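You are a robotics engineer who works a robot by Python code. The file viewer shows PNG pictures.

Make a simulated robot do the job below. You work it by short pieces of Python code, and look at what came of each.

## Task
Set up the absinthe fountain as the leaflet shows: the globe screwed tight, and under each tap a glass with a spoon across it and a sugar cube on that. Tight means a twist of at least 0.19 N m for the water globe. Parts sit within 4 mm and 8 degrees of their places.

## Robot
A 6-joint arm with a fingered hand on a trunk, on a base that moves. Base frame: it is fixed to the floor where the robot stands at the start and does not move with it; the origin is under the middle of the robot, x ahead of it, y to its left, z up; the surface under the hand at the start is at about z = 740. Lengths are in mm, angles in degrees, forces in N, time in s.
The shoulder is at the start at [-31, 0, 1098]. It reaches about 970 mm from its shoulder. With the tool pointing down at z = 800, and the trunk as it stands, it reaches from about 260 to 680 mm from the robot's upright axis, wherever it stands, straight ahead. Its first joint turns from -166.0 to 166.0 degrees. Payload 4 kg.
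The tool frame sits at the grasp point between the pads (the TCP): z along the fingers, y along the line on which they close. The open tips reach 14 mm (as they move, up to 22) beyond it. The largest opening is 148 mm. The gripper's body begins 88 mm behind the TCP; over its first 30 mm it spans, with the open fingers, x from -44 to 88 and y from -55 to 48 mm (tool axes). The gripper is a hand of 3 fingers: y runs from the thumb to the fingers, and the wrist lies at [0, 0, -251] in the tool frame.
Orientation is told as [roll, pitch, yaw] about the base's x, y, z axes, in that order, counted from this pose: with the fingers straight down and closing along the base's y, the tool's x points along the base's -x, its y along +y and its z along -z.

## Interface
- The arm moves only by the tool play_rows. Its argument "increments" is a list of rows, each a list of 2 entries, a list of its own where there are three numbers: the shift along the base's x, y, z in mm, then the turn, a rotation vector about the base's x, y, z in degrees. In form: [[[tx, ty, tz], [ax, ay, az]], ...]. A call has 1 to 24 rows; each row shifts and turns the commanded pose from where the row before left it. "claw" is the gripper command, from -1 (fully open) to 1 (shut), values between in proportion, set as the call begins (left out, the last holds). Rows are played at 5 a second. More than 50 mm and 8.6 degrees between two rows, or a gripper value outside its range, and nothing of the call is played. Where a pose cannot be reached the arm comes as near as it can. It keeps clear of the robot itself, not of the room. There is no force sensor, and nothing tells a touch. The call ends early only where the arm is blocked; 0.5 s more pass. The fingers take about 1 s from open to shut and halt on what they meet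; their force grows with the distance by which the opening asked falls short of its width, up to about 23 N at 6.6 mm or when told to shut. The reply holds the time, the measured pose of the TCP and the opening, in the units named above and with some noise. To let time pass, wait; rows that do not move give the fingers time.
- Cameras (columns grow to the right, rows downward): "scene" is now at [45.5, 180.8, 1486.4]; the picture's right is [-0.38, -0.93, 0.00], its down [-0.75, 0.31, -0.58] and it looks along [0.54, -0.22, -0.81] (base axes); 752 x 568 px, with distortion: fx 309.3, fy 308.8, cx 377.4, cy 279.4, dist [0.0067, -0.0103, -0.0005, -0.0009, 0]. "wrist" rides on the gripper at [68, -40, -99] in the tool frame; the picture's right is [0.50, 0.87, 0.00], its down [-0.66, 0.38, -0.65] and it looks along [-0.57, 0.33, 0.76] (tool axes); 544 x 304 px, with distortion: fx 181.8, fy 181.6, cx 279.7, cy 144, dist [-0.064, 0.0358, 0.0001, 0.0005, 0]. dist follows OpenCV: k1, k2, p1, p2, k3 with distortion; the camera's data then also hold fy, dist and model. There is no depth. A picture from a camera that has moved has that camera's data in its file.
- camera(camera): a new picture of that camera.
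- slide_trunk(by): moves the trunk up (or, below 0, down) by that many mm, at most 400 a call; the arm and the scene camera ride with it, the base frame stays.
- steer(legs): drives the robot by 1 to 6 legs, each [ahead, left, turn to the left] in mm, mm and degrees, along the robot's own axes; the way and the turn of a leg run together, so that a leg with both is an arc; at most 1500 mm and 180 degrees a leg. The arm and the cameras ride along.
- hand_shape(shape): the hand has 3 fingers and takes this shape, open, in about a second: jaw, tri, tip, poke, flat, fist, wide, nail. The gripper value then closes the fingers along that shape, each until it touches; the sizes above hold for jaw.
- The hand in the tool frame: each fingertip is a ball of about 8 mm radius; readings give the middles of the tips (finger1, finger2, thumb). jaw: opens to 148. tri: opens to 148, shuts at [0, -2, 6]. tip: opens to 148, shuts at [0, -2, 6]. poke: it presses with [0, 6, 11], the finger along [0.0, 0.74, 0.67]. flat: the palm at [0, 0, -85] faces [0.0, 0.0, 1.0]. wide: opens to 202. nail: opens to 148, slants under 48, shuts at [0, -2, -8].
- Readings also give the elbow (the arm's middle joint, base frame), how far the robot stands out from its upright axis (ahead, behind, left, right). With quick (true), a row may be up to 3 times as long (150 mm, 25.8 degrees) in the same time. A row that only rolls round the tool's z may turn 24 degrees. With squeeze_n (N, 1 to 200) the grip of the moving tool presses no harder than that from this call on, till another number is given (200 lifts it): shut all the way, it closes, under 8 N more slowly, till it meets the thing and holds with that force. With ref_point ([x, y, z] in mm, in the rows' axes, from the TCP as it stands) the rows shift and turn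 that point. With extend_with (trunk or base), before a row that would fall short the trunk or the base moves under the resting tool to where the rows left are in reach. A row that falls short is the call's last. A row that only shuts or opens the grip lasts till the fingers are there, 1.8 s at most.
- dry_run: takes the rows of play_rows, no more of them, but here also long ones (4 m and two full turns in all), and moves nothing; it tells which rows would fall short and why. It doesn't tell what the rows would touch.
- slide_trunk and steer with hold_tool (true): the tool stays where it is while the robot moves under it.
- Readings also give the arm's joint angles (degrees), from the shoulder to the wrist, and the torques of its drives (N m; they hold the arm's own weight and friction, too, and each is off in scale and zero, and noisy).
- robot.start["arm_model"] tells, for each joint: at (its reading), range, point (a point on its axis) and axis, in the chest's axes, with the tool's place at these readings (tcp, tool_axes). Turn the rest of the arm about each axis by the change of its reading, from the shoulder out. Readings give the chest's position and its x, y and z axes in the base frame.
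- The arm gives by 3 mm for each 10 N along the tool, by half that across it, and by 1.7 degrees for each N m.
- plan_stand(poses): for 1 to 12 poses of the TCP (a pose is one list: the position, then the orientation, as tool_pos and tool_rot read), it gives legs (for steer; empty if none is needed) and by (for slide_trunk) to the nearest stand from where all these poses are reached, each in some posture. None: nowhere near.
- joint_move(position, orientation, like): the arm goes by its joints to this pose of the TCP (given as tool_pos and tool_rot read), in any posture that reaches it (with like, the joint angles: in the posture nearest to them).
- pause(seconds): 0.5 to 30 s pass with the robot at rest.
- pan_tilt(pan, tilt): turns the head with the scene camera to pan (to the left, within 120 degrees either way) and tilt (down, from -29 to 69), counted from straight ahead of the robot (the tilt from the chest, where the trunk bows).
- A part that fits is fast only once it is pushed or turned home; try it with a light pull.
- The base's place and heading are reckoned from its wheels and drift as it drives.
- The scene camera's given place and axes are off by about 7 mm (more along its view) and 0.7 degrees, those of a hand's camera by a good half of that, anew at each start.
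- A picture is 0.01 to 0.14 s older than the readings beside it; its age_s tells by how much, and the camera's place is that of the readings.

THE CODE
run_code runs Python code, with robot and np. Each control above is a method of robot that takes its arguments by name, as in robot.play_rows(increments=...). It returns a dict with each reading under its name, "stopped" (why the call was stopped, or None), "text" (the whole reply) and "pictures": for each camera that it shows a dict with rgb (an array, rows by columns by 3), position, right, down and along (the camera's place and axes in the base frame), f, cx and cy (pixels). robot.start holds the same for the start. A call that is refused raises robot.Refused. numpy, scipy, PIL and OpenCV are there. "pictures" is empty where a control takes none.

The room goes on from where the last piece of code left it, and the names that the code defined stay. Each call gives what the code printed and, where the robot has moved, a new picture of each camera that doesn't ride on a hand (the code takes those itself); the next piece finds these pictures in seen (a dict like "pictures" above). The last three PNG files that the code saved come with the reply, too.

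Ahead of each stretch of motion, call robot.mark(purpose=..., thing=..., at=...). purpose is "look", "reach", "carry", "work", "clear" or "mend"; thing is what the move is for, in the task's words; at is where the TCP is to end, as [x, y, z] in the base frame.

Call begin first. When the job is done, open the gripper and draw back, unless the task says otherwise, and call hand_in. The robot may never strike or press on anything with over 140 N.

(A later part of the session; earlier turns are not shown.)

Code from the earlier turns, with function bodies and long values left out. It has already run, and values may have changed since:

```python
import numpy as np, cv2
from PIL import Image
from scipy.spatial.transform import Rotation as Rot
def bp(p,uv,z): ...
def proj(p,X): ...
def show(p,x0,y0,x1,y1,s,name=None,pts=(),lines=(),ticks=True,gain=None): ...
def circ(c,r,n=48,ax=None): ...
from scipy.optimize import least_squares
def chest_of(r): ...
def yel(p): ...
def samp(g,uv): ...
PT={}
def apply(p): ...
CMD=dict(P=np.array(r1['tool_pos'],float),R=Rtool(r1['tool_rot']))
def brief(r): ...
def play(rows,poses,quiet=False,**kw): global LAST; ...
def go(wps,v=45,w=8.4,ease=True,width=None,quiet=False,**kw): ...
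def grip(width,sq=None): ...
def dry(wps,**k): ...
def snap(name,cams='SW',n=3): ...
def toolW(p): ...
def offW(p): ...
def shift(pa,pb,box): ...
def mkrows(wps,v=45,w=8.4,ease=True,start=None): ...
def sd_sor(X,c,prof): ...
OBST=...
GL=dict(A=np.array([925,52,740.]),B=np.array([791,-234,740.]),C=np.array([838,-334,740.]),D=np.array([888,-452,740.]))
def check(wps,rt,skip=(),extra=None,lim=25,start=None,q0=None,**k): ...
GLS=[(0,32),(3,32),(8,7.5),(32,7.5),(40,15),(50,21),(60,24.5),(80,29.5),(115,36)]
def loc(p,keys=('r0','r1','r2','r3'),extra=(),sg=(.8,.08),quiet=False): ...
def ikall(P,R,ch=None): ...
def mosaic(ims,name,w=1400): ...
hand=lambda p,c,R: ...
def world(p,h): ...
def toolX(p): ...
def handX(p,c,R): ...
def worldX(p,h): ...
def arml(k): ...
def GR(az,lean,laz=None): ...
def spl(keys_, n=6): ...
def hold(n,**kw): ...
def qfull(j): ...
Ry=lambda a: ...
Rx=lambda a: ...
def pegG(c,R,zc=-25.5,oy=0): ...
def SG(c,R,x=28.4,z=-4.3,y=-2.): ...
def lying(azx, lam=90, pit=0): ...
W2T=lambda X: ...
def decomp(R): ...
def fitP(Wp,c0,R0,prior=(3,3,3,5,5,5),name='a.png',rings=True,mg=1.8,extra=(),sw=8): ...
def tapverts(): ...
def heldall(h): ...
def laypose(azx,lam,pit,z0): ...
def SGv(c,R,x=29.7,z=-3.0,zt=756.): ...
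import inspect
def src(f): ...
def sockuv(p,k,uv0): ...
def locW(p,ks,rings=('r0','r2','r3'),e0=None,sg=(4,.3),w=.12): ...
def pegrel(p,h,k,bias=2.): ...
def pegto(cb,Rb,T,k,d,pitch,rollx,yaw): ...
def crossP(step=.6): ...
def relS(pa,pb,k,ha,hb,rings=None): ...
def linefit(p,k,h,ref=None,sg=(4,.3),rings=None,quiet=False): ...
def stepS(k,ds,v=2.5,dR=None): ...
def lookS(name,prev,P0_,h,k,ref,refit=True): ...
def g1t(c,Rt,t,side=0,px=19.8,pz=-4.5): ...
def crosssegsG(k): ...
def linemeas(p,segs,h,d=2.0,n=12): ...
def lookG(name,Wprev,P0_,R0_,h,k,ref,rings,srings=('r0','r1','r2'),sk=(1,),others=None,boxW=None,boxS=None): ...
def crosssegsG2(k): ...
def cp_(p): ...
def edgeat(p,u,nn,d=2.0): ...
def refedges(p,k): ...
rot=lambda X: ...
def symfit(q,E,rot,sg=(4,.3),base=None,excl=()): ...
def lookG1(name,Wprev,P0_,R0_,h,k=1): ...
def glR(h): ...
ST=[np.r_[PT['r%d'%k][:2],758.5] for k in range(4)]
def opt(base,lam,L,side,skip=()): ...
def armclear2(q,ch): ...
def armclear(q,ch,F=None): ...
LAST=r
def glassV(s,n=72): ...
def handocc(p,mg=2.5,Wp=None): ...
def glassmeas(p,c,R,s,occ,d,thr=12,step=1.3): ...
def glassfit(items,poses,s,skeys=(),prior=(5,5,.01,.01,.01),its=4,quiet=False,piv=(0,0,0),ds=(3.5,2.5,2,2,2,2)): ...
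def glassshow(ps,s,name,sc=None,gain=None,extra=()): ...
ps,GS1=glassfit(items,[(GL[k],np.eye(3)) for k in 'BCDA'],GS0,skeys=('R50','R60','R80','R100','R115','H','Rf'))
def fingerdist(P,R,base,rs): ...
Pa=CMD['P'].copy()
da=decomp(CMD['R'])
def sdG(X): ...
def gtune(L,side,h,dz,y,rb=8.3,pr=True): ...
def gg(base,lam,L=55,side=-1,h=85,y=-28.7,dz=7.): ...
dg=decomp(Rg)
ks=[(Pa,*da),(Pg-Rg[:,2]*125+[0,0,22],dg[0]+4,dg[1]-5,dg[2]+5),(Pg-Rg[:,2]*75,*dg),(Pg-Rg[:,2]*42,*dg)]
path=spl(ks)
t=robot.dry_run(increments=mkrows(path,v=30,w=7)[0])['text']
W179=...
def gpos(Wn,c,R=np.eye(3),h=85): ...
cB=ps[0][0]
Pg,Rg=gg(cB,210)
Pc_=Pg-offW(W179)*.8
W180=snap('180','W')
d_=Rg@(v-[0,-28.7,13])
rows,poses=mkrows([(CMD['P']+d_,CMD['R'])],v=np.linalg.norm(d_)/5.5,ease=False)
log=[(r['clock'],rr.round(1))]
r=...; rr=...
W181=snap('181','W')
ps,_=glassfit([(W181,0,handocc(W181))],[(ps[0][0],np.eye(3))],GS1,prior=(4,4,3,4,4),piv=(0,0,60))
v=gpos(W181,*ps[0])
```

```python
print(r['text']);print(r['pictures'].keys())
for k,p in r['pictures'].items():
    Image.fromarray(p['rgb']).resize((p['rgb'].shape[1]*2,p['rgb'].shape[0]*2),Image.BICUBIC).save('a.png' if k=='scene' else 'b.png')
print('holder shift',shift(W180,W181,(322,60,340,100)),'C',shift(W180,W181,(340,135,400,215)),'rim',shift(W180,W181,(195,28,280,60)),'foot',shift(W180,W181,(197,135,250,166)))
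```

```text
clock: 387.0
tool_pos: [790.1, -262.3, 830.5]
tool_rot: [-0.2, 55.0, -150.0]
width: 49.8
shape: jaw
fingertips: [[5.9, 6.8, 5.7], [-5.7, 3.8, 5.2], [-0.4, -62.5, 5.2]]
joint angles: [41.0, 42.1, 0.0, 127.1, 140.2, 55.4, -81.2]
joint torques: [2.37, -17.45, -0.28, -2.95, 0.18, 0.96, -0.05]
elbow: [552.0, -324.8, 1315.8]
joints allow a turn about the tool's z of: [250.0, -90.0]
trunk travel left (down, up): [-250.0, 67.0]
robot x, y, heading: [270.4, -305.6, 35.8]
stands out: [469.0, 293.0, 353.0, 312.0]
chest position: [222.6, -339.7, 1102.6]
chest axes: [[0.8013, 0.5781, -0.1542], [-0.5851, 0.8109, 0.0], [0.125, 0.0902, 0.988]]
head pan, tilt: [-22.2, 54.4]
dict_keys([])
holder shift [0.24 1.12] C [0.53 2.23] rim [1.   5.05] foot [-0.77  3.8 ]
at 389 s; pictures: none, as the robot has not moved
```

```python
cB=ps[0][0].copy();cB[2]=740.2
gtune(55,-1,89,2.5,-31)
Pg,Rg=gg(cB,210,h=89,y=-31,dz=2.5);d_=Pg-toolW(W181)[0];print(d_.round(1),(d_@Rg).round(1))
rows,poses=mkrows([(CMD['P']+d_,CMD['R'])],v=3,ease=False)
play(rows,poses,claw=1,squeeze_n=6)
W182=snap('182','W')
ps,_=glassfit([(W182,0,handocc(W182))],[(cB,np.eye(3))],GS1,prior=(6,6,8,8,8),piv=(0,0,60),its=6,ds=(6,5,3.5,2.5,2,2));glassshow(ps,GS1,'a.png',sc=5);v=gpos(W182,*ps[0],h=89);print(ps[0][0]-cB,np.degrees(ps[0][1][:2,2]))
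tp_,R_=toolW(W182)
def tipsG(Wn,c,R):
    tp_,R_=toolW(Wn);X=(tp_+Wn['tips']@R_.T-c)@R;print('tips: height',X[:,2].round(1),'dist to wall',sdG(X).round(1),'az',np.degrees(np.arctan2(X[:,1],X[:,0])).round())
tipsG(W182,*ps[0])
show(W182,0,0,544,304,2.5,'b.png');None
```

```text
55 89 2.5 -31 [(20.9, 105.0, -16.1, 3.4), (10.7, 83.0, 1.5, 17.5), (69.9, 90.0, -5.2, 12.6)]
[ 3.4 -1.9  1.9] [2.7 3.4 0.5]
t 390.0 pos [793.8, -264.0, 834.3] rot [-0.2, 55.0, -150.1] err [ 1.4 -1.3  0.4] [0.12 0.05 0.09] w 122.2  
  tips [[57.6, 32.4, 5.8], [-59.5, 34.1, 5.2], [0.5, -69.8, 6.1]] q [41.1, 42.0, 0.0, 126.6, 139.8, 54.9, -80.6] tau [2.16, -17.13, -0.38, -2.43, 0.11, 0.83, -0.02]
 n [('W182', 224, 55)] rms 0.20 sd [0.05 0.05 0.05 0.06 0.05]
axis point in tool [  0.3 -30.9   8.5] (want [0,-28.7,13])
[-1.4   1.8  -0.52] [ 0.16 -0.18]
tips: height [137.5  41.8  90.6] dist to wall [40.4 55.2  8.3] az [-34. -90. 123.]
at 390 s; pictures: scene, a.png, b.png
```

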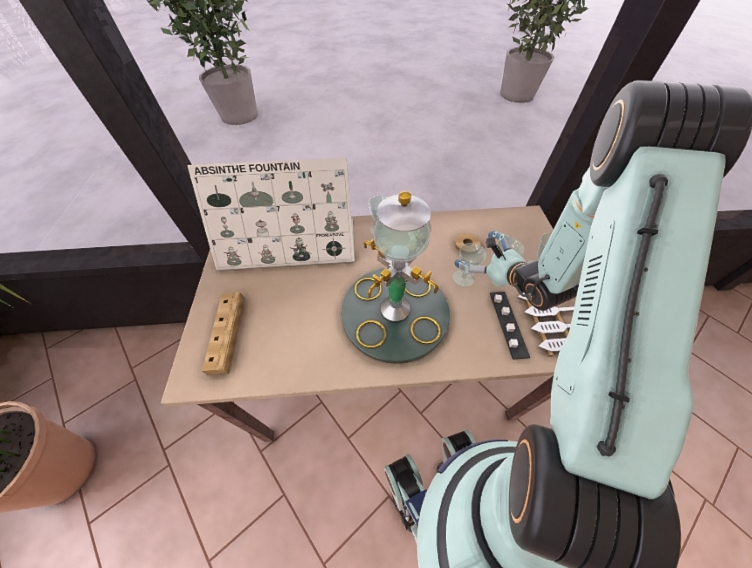

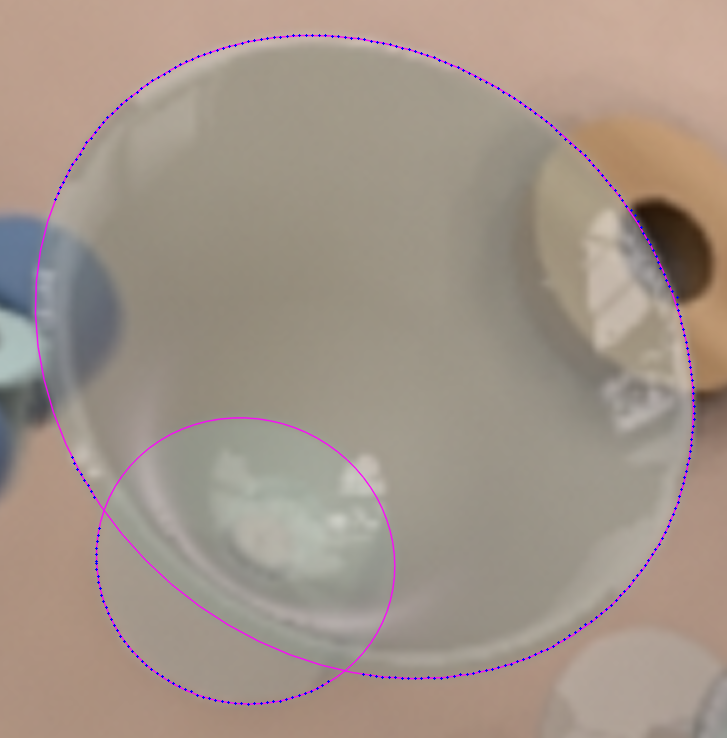

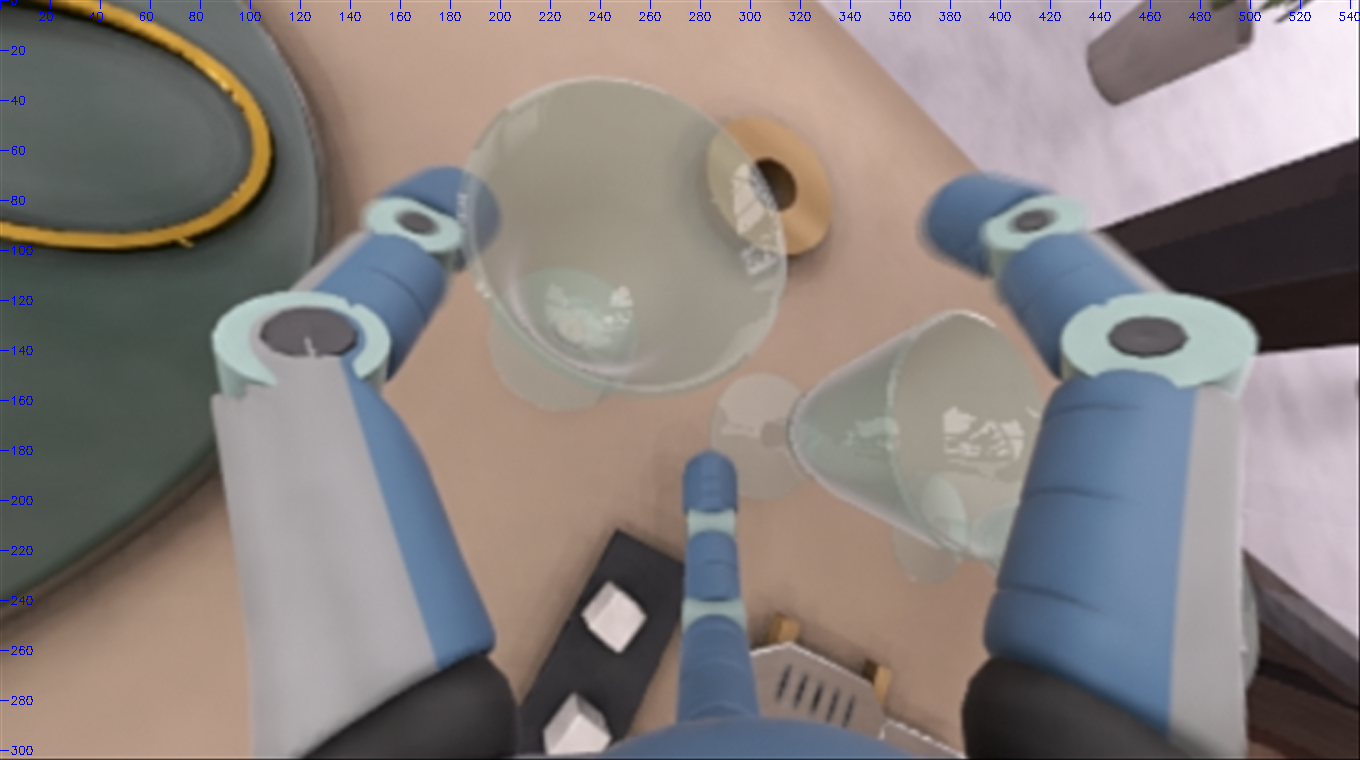

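```python
logs=[]
for i in range(6):
    r=robot.camera(camera='wrist');logs.append((r['clock'],np.hypot(*np.array(r['fingertips'])[:,:2].T).round(1)))
print(logs)
hold(8)
W183=snap('183','W')
ps,_=glassfit([(W183,0,handocc(W183))],[(ps[0][0],np.eye(3))],GS1,prior=(6,6,8,8,8),piv=(0,0,60),its=6,ds=(6,5,3.5,2.5,2,2));glassshow(ps,GS1,'a.png',sc=5);v=gpos(W183,*ps[0],h=89);print(ps[0][0]-cB,np.degrees(ps[0][1][:2,2]))
tipsG(W183,*ps[0])
show(W183,0,0,544,304,2.5,'b.png');None
```

```text
Traceback (most recent call last):
  File "code317", line 3, in <module>
    r=robot.camera(camera='wrist');logs.append((r['clock'],np.hypot(*np.array(r['fingertips'])[:,:2].T).round(1)))
                                                ~^^^^^^^^^
KeyError: 'clock'
at 392 s; pictures: none, as the robot has not moved
```

```python
pmid=r['pictures']['wrist']['rgb']
hold(12)
W183=snap('183','W')
ps,_=glassfit([(W183,0,handocc(W183))],[(ps[0][0],np.eye(3))],GS1,prior=(6,6,8,8,8),piv=(0,0,60),its=6,ds=(6,5,3.5,2.5,2,2));glassshow(ps,GS1,'a.png',sc=5);v=gpos(W183,*ps[0],h=89);print(ps[0][0]-cB,np.degrees(ps[0][1][:2,2]))
tipsG(W183,*ps[0])
show(W183,0,0,544,304,2.5,'b.png');None
```

```text
t 396.4 pos [793.7, -263.8, 834.0] rot [-0.1, 55.0, -150.0] err [ 1.3 -1.1  0.1] [0.07 0.02 0.11] w 49.3  
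  tips [[6.3, 7.5, 7.0], [-6.9, 5.1, 5.3], [0.0, -64.2, 5.4]] q [41.1, 42.0, 0.0, 126.6, 139.8, 54.9, -80.7] tau [2.28, -17.59, -0.16, -2.89, 0.18, 1.0, -0.04]
 n [('W183', 164, 55)] rms 0.26 sd [0.05 0.06 0.06 0.07 0.05]
axis point in tool [  0.4 -28.1   7.2] (want [0,-28.7,13])
[-1.41 -0.17 -0.05] [ 0.53 -0.8 ]
tips: height [94.5 84.6 89.3] dist to wall [4.2 4.6 5.8] az [-55. -70. 123.]
at 396 s; pictures: scene, a.png, b.png
```

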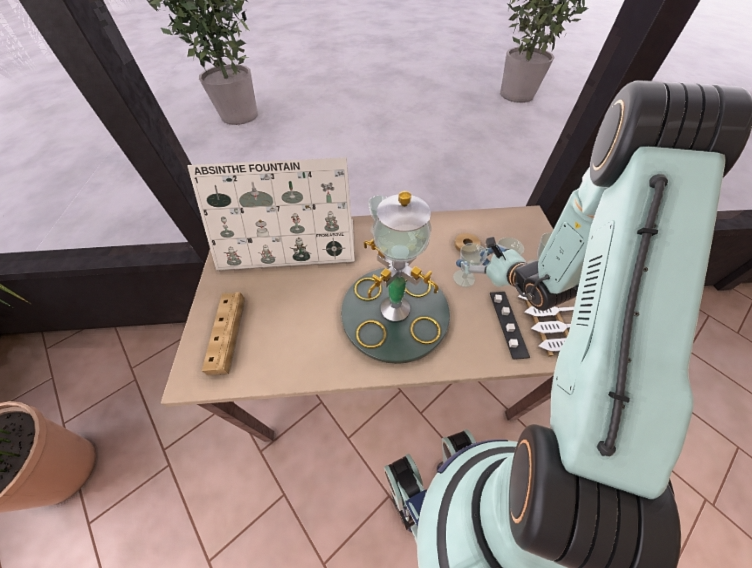

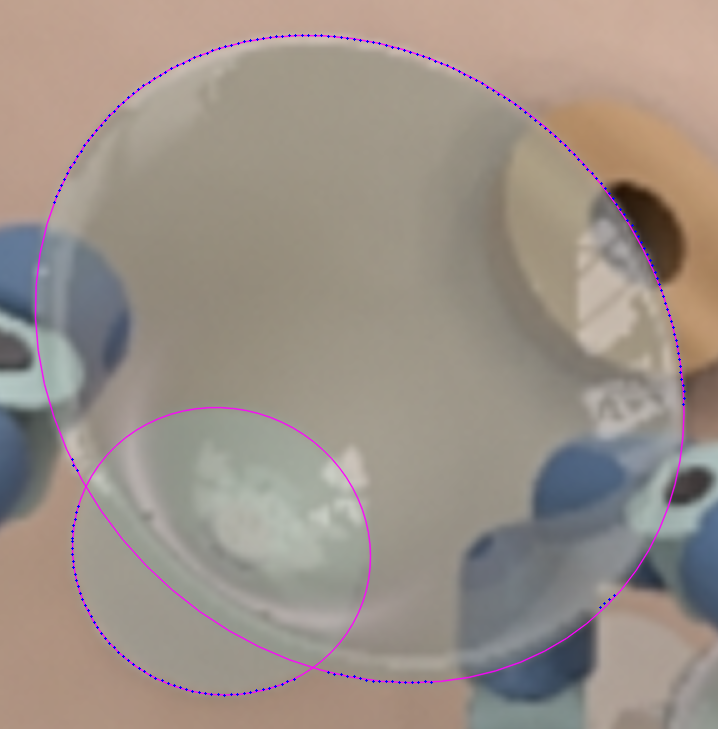

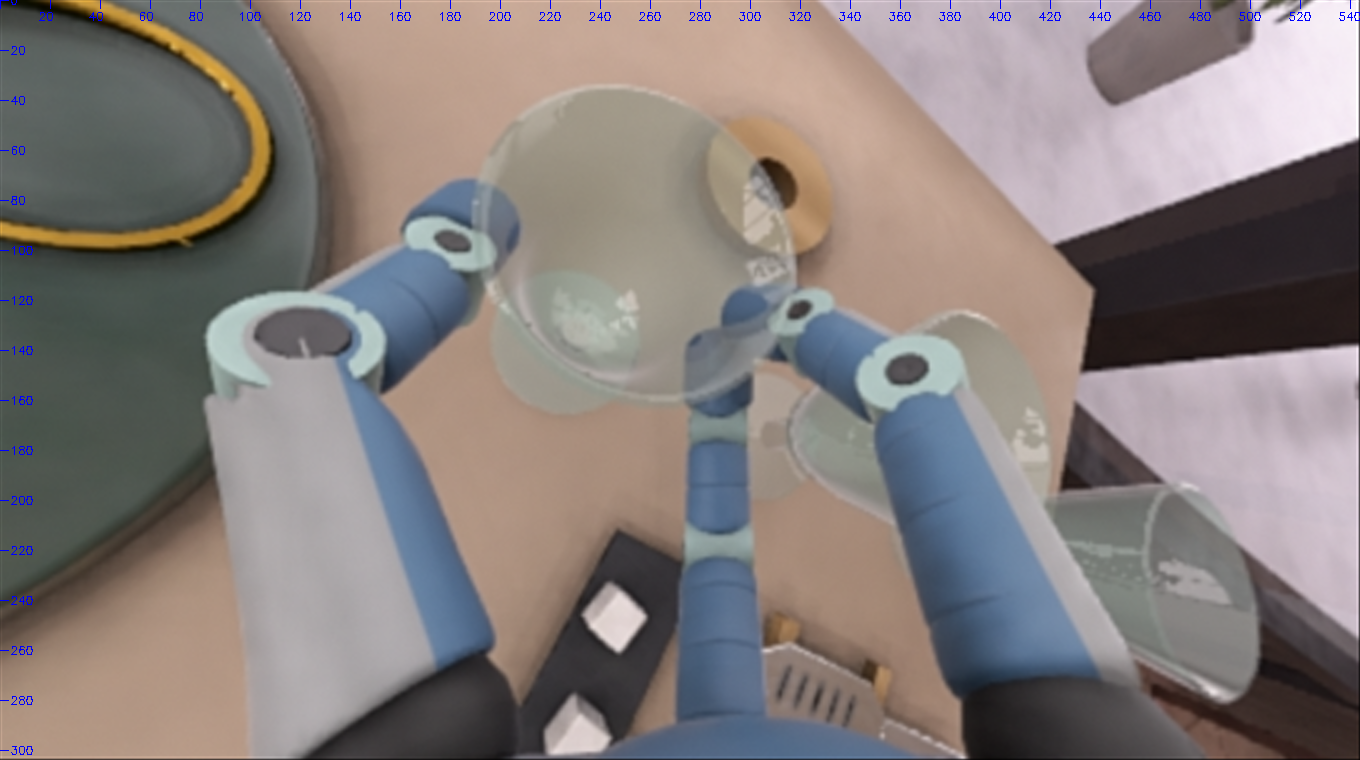

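```python
hB=hand(W183,*ps[0]);OBST.pop('glassB',None)
robot.mark(purpose='carry',thing='glass',at=gg(ST[2],262,h=89,y=-28,dz=1)[0].round().tolist())
go([(CMD['P']+[0,0,32],CMD['R'])],v=9)
W184=snap('184','W')
def inhand(Wn,h,name='a.png',prior=(4,4,4,5,5),ds=(4,3,2.5,2,2,2)):
    ps,_=glassfit([(Wn,0,handocc(Wn))],[worldX(Wn,h)],GS1,prior=prior,piv=(0,0,80),its=5,ds=ds)
    if name: glassshow(ps,GS1,name,sc=5)
    hn=handX(Wn,*ps[0]);print('in hand: moved',(hn[0]-h[0]).round(1),'grip pt',(hn[0]+hn[1]@[0,0,89]).round(1),'tilt',np.degrees(ps[0][1][:2,2]).round(1));return hn,ps[0]
hB2,_=inhand(W184,hB);tipsG(W184,*world(W184,hB2))
def heldG(h):
    L=np.array([[0,0,z] for z in (40,60,80,100)]+[[r_*np.cos(a),r_*np.sin(a),z] for r_,z in((30,2),(34,114)) for a in np.radians(np.arange(0,360,20))]);return h[0]+L@h[1].T,np.r_[15,23,28,33,[2]*36]
def glassto(h,base,lam):
    # hand pose that stands the held glass upright on base, wrist toward lam
    up=h[1][:,2];Rn=GR(lam+SIDE*90,55,lam);u=Rn@up;ax=np.cross(u,[0,0,1.]);Rn=Rot.from_rotvec(ax/np.linalg.norm(ax)*np.arcsin(np.linalg.norm(ax))).as_matrix()@Rn
    return np.array(base,float)-Rn@h[0],Rn
SIDE=-1
Pp,Rp=glassto(hB2,ST[2]+[0,0,11],262);dp=decomp(Rp);Pa=CMD['P'].copy();da=decomp(CMD['R']);print(Pp,dp,ikall(Pp,Rp))
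Pm,Rm=glassto(hB2,[690,-215,782],232);Pm2,Rm2=glassto(hB2,ST[2]+[18,-22,22],257)
path=spl([(Pa,*da),(Pm,*decomp(Rm)),(Pm2,*decomp(Rm2)),(Pp,*dp)])
check(path,(9,9,64),extra=heldG(hB2),lim=30);check([(Pp-[0,0,11],Rp)],77,lim=30,start=(Pp,Rp),q0=qfull(ikall(Pp,Rp)));dry(path)
```

```text
t 397.7 pos [793.2, -264.3, 865.2] rot [-0.1, 55.2, -149.9] err [ 0.8 -1.6 -0.7] [ 0.17 -0.15  0.21] w 49.3  
  tips [[6.3, 7.5, 7.0], [-6.9, 5.1, 5.3], [0.0, -64.2, 5.4]] q [41.7, 36.6, 0.0, 128.2, 137.5, 52.2, -77.6] tau [1.68, -16.94, -0.39, -3.62, 0.11, 1.17, 0.05]
 n [('W184', 165, 57)] rms 0.29 sd [0.05 0.04 0.06 0.06 0.05]
in hand: moved [-0.2 -0.1 -0. ] grip pt [  0.2 -28.2   7.3] tilt [ 0.6 -0.7]
tips: height [94.6 84.7 89.4] dist to wall [4.2 4.7 5.8] az [-55. -70. 123.]
[ 604.4  -160.01  862.84] (np.float64(172.391444718323), np.float64(55.22129959767612), np.float64(261.4768485765907)) [ 42.  36. 136.  92.  61. -88.]
rows 8 ikerr 0.0 armclear 188 qmin [ 42.  34. 130.  91.  53. -88.] qmax [ 48.  36. 136. 134.  61. -78.] maxstep 3.9
   {'table': (29.5, 'held', [604.0, -160.0, 863.0]), 'base': (5.5, 'held', [604.0, -160.0, 863.0]), 'T2': (27.5, 'held', [616.0, -178.0, 872.0])}
rows 1 ikerr 0.0 armclear 187 qmin [ 41.  38. 135.  93.  61. -90.] qmax [ 41.  38. 135.  93.  61. -90.] maxstep 0
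   {'base': (22.2, 'f2tip', [604.0, -160.0, 852.0])}
every row is in reach
fingertips at the last pose, as now bent (base frame): [[614.0, -153.0, 863.0], [611.0, -160.0, 854.0], [543.0, -148.0, 859.0]]
at 398 s; pictures: scene, a.png
```

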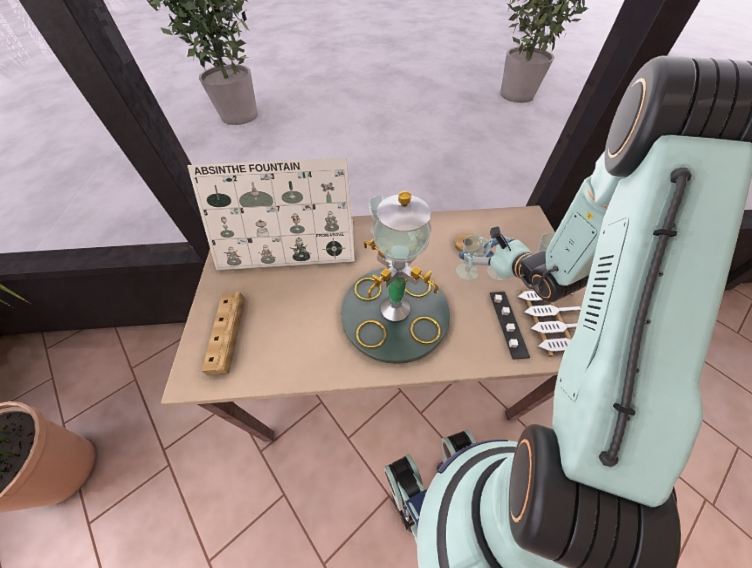

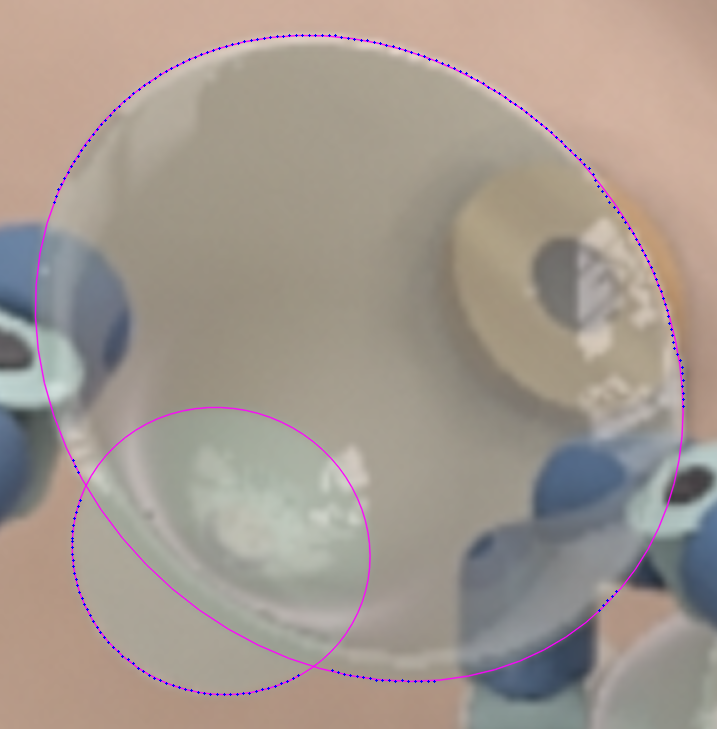

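```python
go(path,v=28,w=6.5)
S185,W185=snap('185')
loc(S185,quiet=False)
L=[circ(PT['r%d'%k],35.6) for k in range(4)];c_,R_=world(W185,hB2);L+=[c_+(circ(np.zeros(3),32))@R_.T,c_+(circ(np.array([0,0,116.]),36))@R_.T]
show(W185,0,0,544,304,2.5,'b.png',lines=L);show(S185,370,270,490,365,10,'c.png',lines=L)
mosaic([show(W185,170,95,310,200,9,None)],'a.png')
```

```text
t 400.2 pos [606.1, -162.1, 862.1] rot [1.5, 55.0, -96.7] err [ 1.7 -2.1 -0.7] [-0.22 -0.11  0.09] w 49.3  
  tips [[6.3, 7.5, 7.0], [-6.9, 5.1, 5.3], [0.0, -64.2, 5.4]] q [41.8, 35.8, 0.0, 135.2, 91.4, 60.9, -88.0] tau [1.79, -15.48, -0.58, -1.24, -0.07, 1.26, -0.02]
loc S185 4 [ 0.39  0.29 -0.05 -0.05  0.07  0.01] res 0.28
at 400 s; pictures: scene, b.png, c.png, a.png
```

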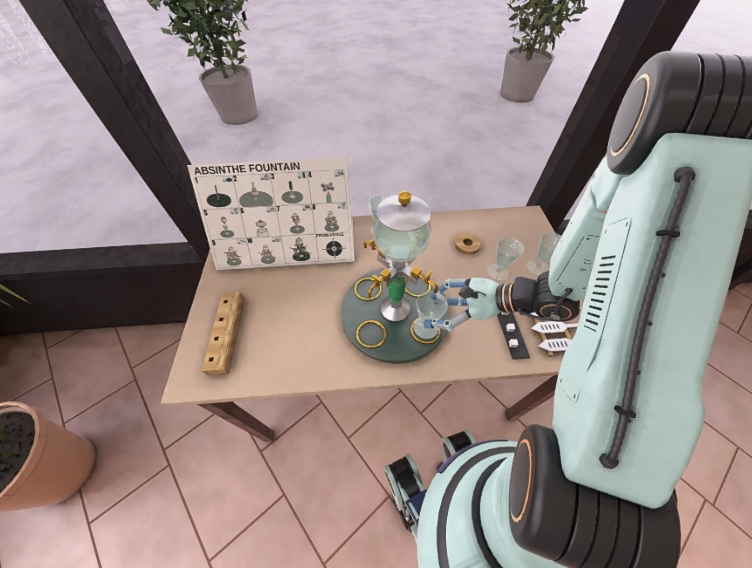

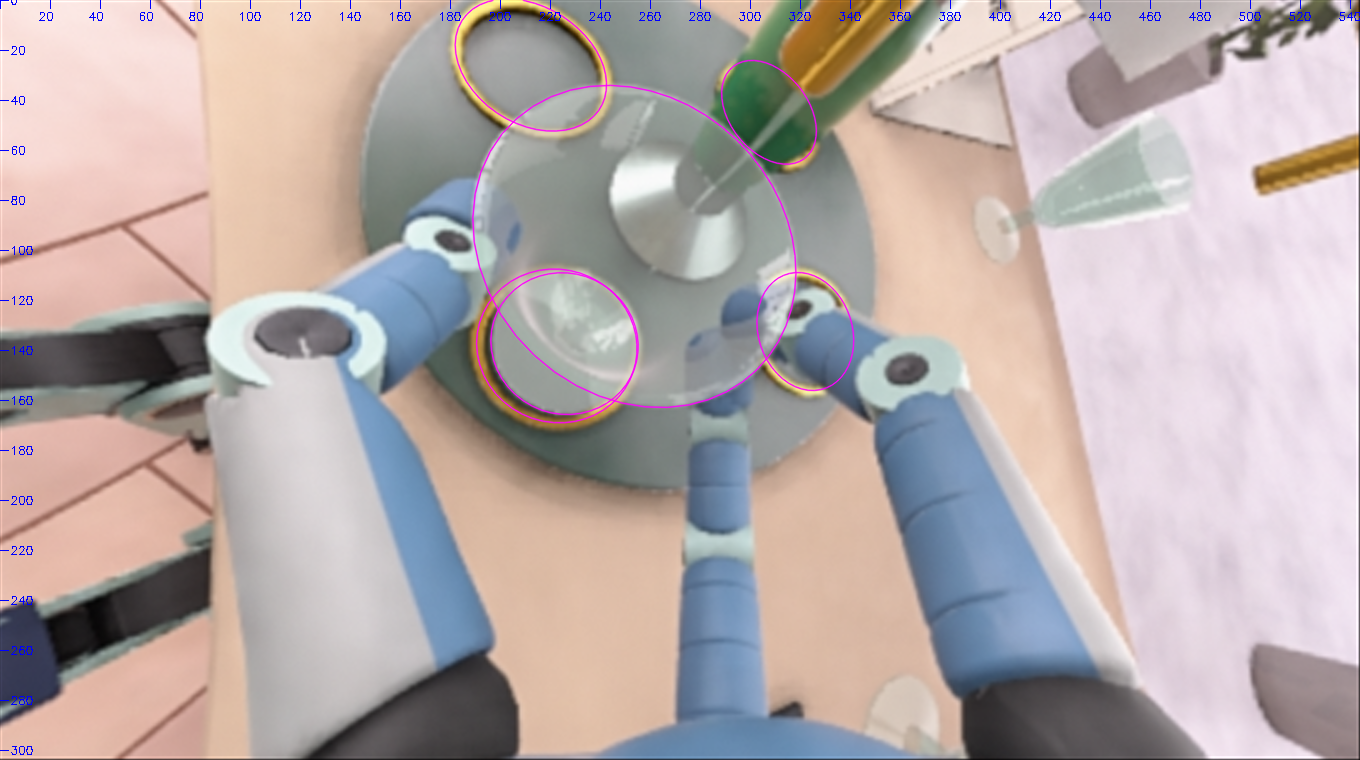

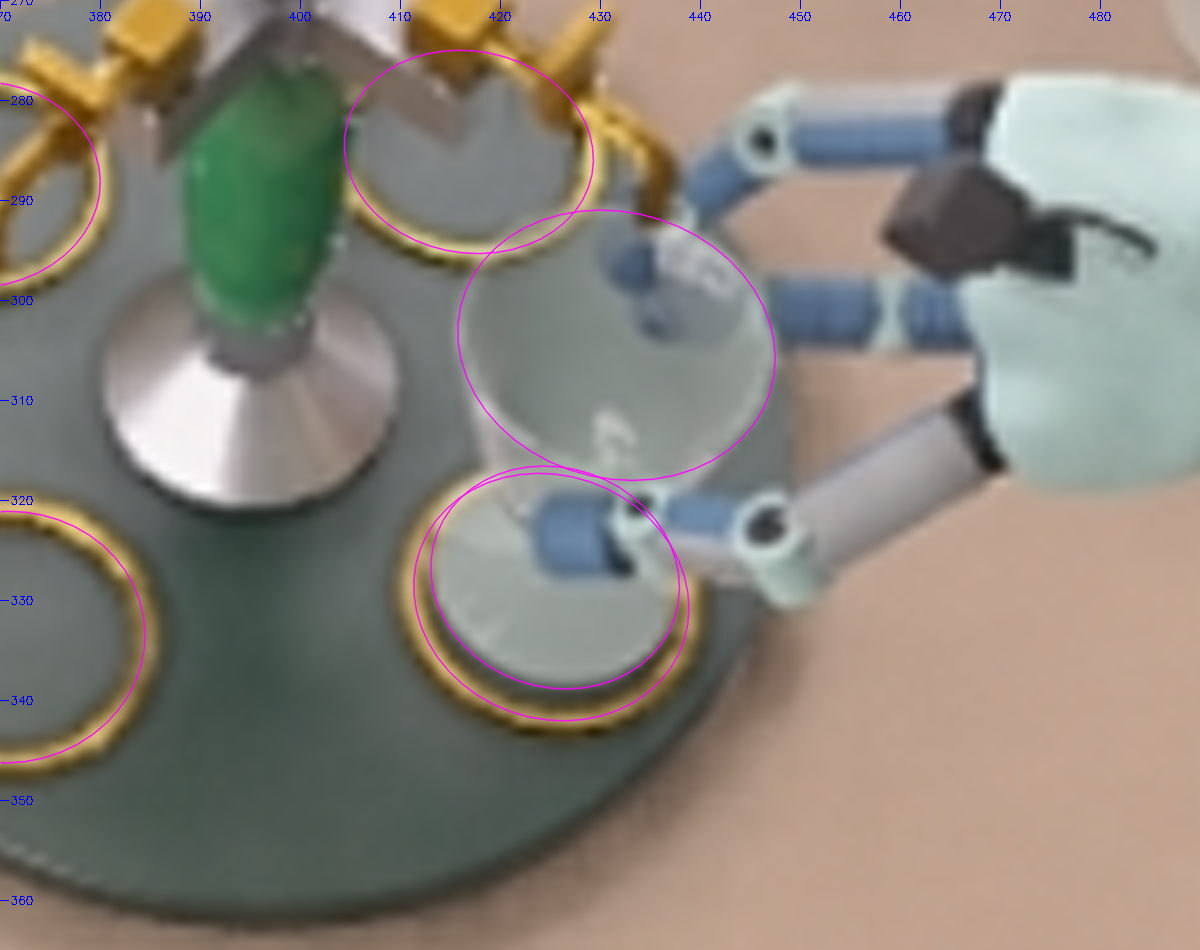

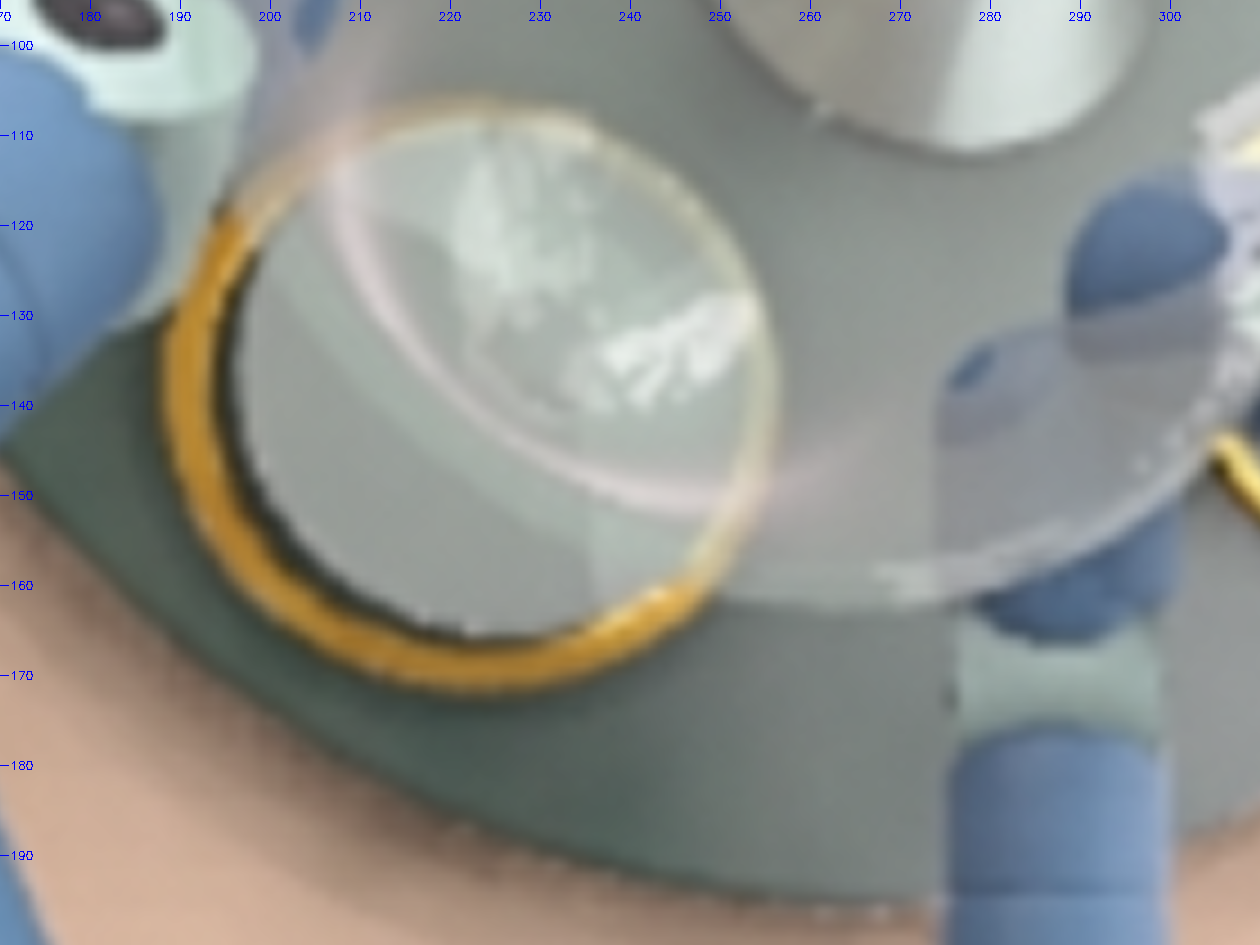

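```python
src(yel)
def ringpts2(p,c,occ=None,thr=14,R=35.6):
    g=yel(p);pts=[];an=[]
    for a in np.radians(np.arange(0,360,5)):
        rs=np.linspace(R-7,R+7,29);P=c+np.outer(rs,[np.cos(a),np.sin(a),0]);q=proj(p,P)
        if q.min()<1 or q[:,0].max()>p['rgb'].shape[1]-2 or q[:,1].max()>p['rgb'].shape[0]-2: continue
        if occ is not None:
            ii=np.round(q*3).astype(int)
            if occ[ii[[4,14,24],1],ii[[4,14,24],0]].any(): continue
        v=samp(g,q);w=np.clip(v-(v.max()+max(v[0],v[-1]))/2,0,None)
        if v.max()-max(v[0],v[-1])<thr: continue
        pts.append(proj(p,(w@P)/w.sum()))
    return np.array(pts)
def locR(p,k0,occ=None,ks=range(4),sg=(3,.15),quiet=False,wo=.35):
    for it in range(3):
        D=[(k,ringpts2(p,PT['r%d'%k],occ)) for k in ks];D=[d for d in D if len(d[1])>10]
        def f(e):
            p['ex']=e;apply(p);r=[]
            for k,u in D:
                c=PT['r%d'%k];X=np.array([bp(p,x,c[2]) for x in u]);r.append((np.hypot(*(X-c)[:,:2].T)-35.65)/.5*(1 if k==k0 else wo))
            return np.concatenate(r+[e/np.repeat(sg,3)])
        s=least_squares(f,p.get('ex',np.zeros(6)).copy(),loss='soft_l1');f(s.x)
    if not quiet: print('locR',p['name'],[(k,len(u)) for k,u in D],s.x.round(2),'rms %.2f'%np.sqrt(np.mean(s.fun**2)))
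def footrel(c,R,k): print('foot rel ring',(c-ST[k]).round(2),'tilt',np.degrees(R[:2,2]).round(1))
oW=handocc(W185,2);locR(W185,2,oW);footrel(*worldX(W185,hB2),2)
hB3,(c_,R_)=inhand(W185,hB2,prior=(2,2,2,2,2),ds=(2,2,1.6,1.6,1.6));footrel(c_,R_,2);print('hand off',(toolX(W185)[0]-CMD['P']).round(2))
oS=handocc(S185,3,W185);locR(S185,2,oS)
ps,_=glassfit([(S185,0,oS),(W185,0,oW)],[(c_,R_)],GS1,prior=(2,2,2,2,2),piv=(0,0,80),ds=(2,2,1.6,1.6));footrel(*ps[0],2);glassshow(ps,GS1,'a.png',extra=[circ(PT['r2'],35.6)])
```

```text
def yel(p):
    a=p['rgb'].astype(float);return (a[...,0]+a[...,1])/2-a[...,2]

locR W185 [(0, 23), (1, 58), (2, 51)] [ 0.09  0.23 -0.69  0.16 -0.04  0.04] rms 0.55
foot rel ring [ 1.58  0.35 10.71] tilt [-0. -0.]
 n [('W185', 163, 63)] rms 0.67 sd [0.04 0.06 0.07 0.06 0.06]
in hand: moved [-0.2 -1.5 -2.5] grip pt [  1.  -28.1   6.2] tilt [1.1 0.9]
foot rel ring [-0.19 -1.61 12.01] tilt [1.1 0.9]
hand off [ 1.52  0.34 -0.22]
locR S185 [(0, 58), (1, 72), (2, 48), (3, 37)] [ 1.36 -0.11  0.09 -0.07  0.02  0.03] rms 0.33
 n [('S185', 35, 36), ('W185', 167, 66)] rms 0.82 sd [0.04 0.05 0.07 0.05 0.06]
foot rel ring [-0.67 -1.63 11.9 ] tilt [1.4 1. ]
at 400 s; pictures: a.png
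```

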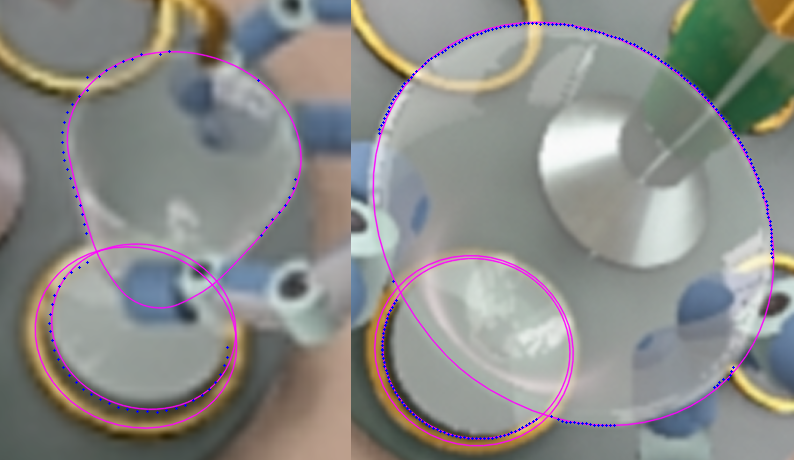

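```python
s_=inspect.getsource(glassmeas)
s_=s_.replace("B=v[-2:].mean(0);beige=B[0]-B[2]>25","B=v[-2:].mean(0);beige=B[0]-B[2]>25 and B[2]>.62*B[0] and not(i==1 and ONPLATE)").replace("if beige else v.mean(1)","if beige else v[:,2]")
ONPLATE=True;exec(s_)
hB3,(c_,R_)=inhand(W185,hB2,prior=(2,2,2,2,2),ds=(2,2,1.6,1.6,1.6));footrel(c_,R_,2)
ps,_=glassfit([(S185,0,oS)],[(c_,R_)],GS1,prior=(2,2,.3,.3,.3),piv=(0,0,0),ds=(2,2,1.6,1.6));footrel(*ps[0],2)
ps,_=glassfit([(S185,0,oS),(W185,0,oW)],[(c_,R_)],GS1,prior=(2,2,2,2,2),piv=(0,0,80),ds=(2,2,1.6,1.6));footrel(*ps[0],2);glassshow(ps,GS1,'a.png',extra=[circ(PT['r2'],35.6)],sc=7)
```

```text
n [('W185', 164, 58)] rms 0.49 sd [0.04 0.05 0.07 0.06 0.06]
in hand: moved [ 0.4  0.2 -0.6] grip pt [  0.8 -28.    6.9] tilt [-0.   0.1]
foot rel ring [ 1.75  0.11 11.41] tilt [-0.   0.1]
 n [('S185', 32, 34)] rms 0.61 sd [0.31 0.26 0.3  0.16 0.28]
foot rel ring [ 2.43  0.43 11.41] tilt [-0.6  0.3]
 n [('S185', 32, 35), ('W185', 167, 58)] rms 0.61 sd [0.04 0.05 0.06 0.06 0.06]
foot rel ring [ 1.88  0.13 11.35] tilt [-0.1  0.2]
at 400 s; pictures: a.png
```

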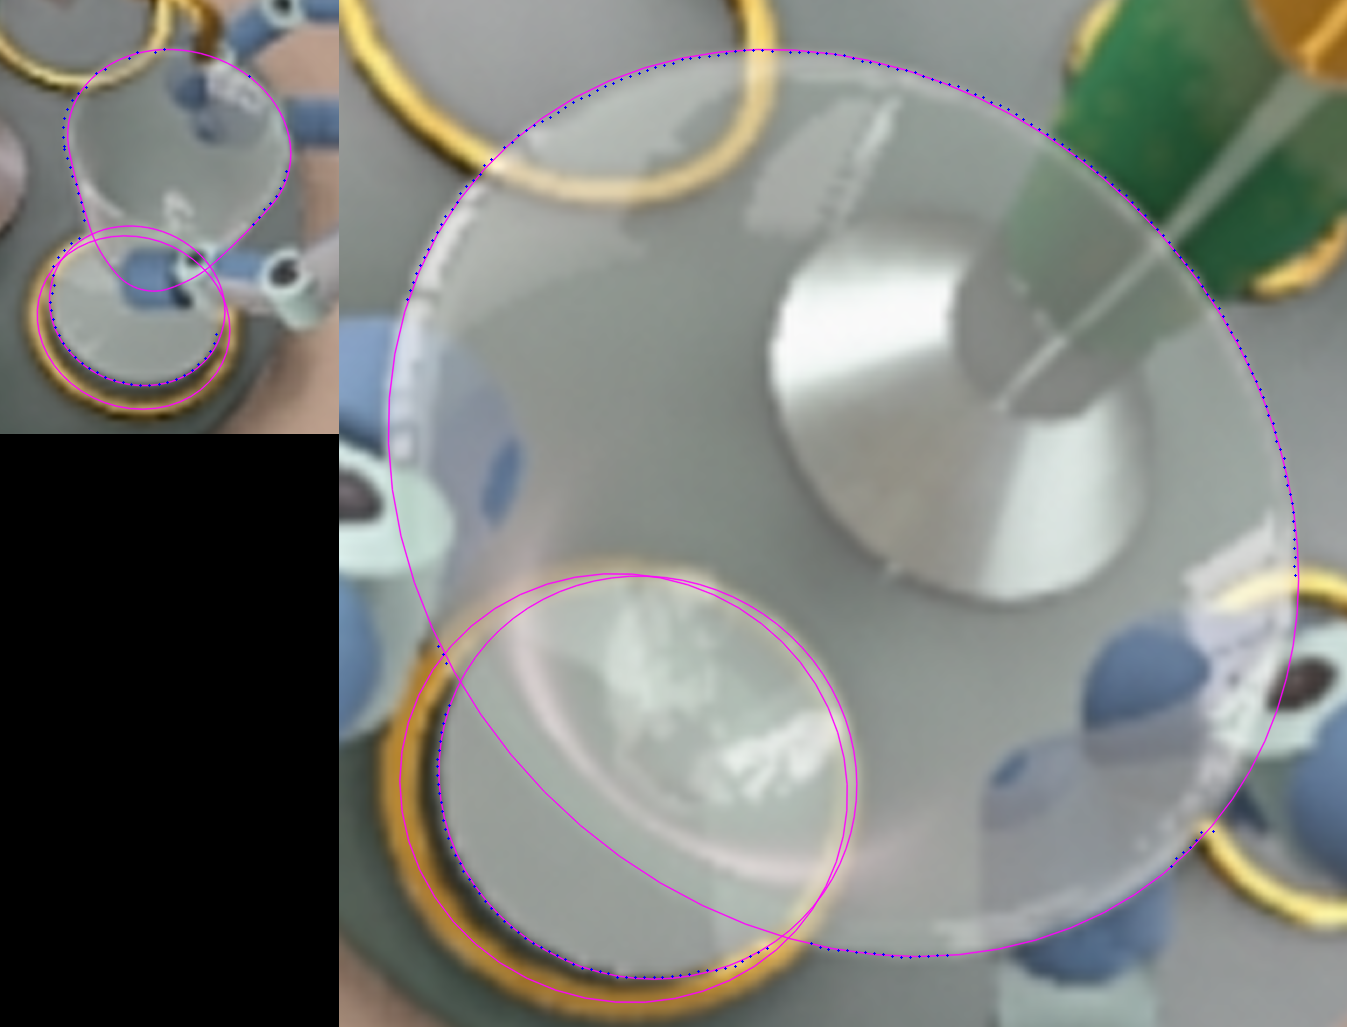

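```python
P0_=CMD['P'].copy()
go([(P0_+[-1.8,-.2,-4],CMD['R']),(P0_+[-1.8,-.2,-11],CMD['R'])],v=3,ease=False)
S186,W186=snap('186');oW=handocc(W186,2);W186['ex']=W185['ex'].copy();apply(W186);locR(W186,2,oW)
hB4,(c_,R_)=inhand(W186,hB3,prior=(2,2,2,2,2),ds=(2,2,1.6,1.6,1.6),name=None);footrel(c_,R_,2);print('hand off',(toolX(W186)[0]-CMD['P']).round(2))
mosaic([show(W186,175,95,275,190,8,None),show(S186,402,305,450,350,12,None)],'a.png')
```

```text
t 401.2 pos [603.3, -160.4, 850.8] rot [1.4, 55.1, -96.8] err [ 0.7 -0.2 -1. ] [-0.11 -0.07  0.08] w 49.3  
  tips [[6.3, 7.5, 7.0], [-6.9, 5.1, 5.3], [0.0, -64.2, 5.4]] q [41.6, 37.8, 0.0, 135.0, 92.5, 61.0, -89.9] tau [1.64, -16.07, -0.48, -1.23, 0.02, 1.27, 0.03]
locR W186 [(0, 24), (1, 51), (2, 68)] [ 0.96 -0.95 -1.75  0.02 -0.02  0.06] rms 0.43
 n [('W186', 163, 58)] rms 0.50 sd [0.04 0.05 0.06 0.06 0.07]
in hand: moved [-0.   0.2  0.3] grip pt [  0.7 -28.    7.2] tilt [-0.2  0.2]
foot rel ring [-0.39 -0.4   0.92] tilt [-0.2  0.2]
hand off [ 0.96 -0.06  0.51]
at 401 s; pictures: scene, a.png
```

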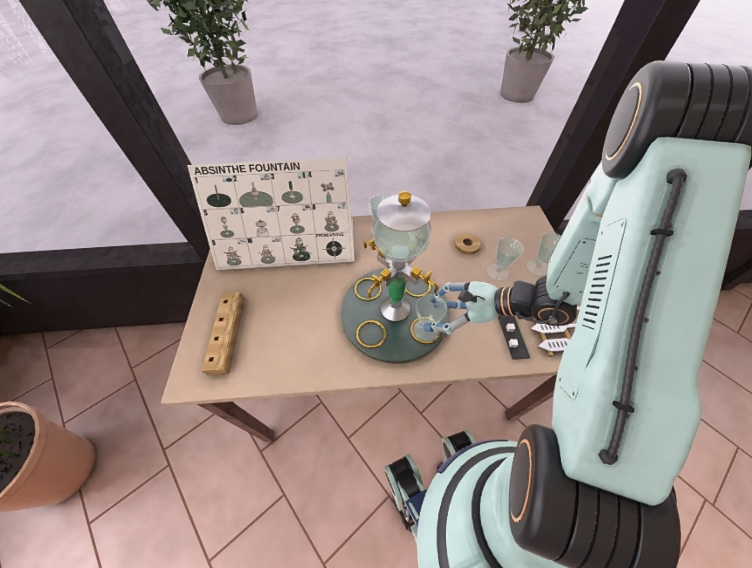

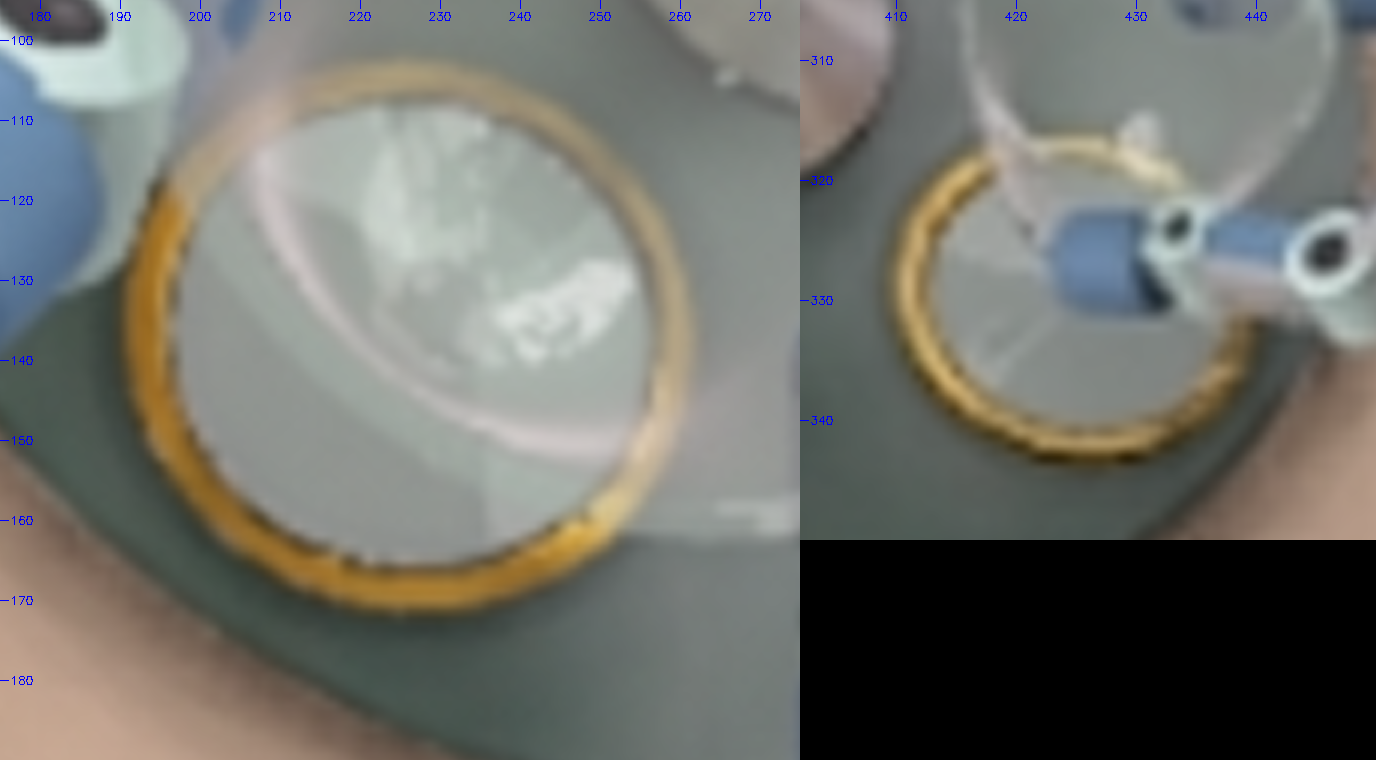

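```python
go([(CMD['P']+[.2,.2,-.9],CMD['R'])],v=3,ease=False,quiet=True)
robot.mark(purpose='clear',thing='glass',at=(CMD['P']-CMD['R'][:,2]*75).round().tolist())
grip(138)
W187=snap('187','W');oW=handocc(W187,2);W187['ex']=W186['ex'].copy();apply(W187);locR(W187,2,oW)
ps,_=glassfit([(W187,0,oW)],[(ST[2].copy(),np.eye(3))],GS1,prior=(3,3,3,3,3),piv=(0,0,60),ds=(5,3,2,1.6));footrel(*ps[0],2);glassshow(ps,GS1,'a.png',sc=5)
GP={2:ps[0][0].copy()};OBST['G2']=lambda X:sd_sor(X,ST[2],GLS)
ch=chest_of(LAST)
for lam in (235,240,245,250,255):
    P,R=gg(GL['A'],lam,h=89,y=-30,dz=2);j=ikall(P,R);print(lam,j,round(armclear(qfull(j),ch)))
```

```text
t 403.6 pos [604.4, -160.9, 850.0] rot [1.2, 55.2, -96.8] err [ 1.6 -0.9 -0.9] [0.   0.03 0.24] w 142.5  
  tips [[66.7, 38.9, 6.1], [-66.9, 39.0, 6.7], [0.4, -82.1, 6.4]] q [41.6, 37.9, 0.0, 134.8, 92.5, 60.9, -89.9] tau [2.17, -15.33, -0.35, -1.15, -0.03, 0.87, -0.02]
locR W187 [(0, 24), (1, 50), (2, 72), (3, 72)] [-0.58 -2.09 -1.66 -0.02  0.1  -0.02] rms 0.48
 n [('W187', 257, 54)] rms 0.49 sd [0.05 0.05 0.05 0.06 0.06]
foot rel ring [-0.31 -0.31 -1.77] tilt [-0.  -0.1]
235 [ 17.  57.  74. 106.  32. -39.] 27
240 [ 18.  59.  70.  97.  36. -34.] 34
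245 [ 19.  61.  64.  89.  40. -29.] 41
250 [ 20.  64.  58.  82.  44. -25.] 42
255 [ 21.  67.  51.  76.  50. -21.] 45
at 404 s; pictures: scene, a.png
```

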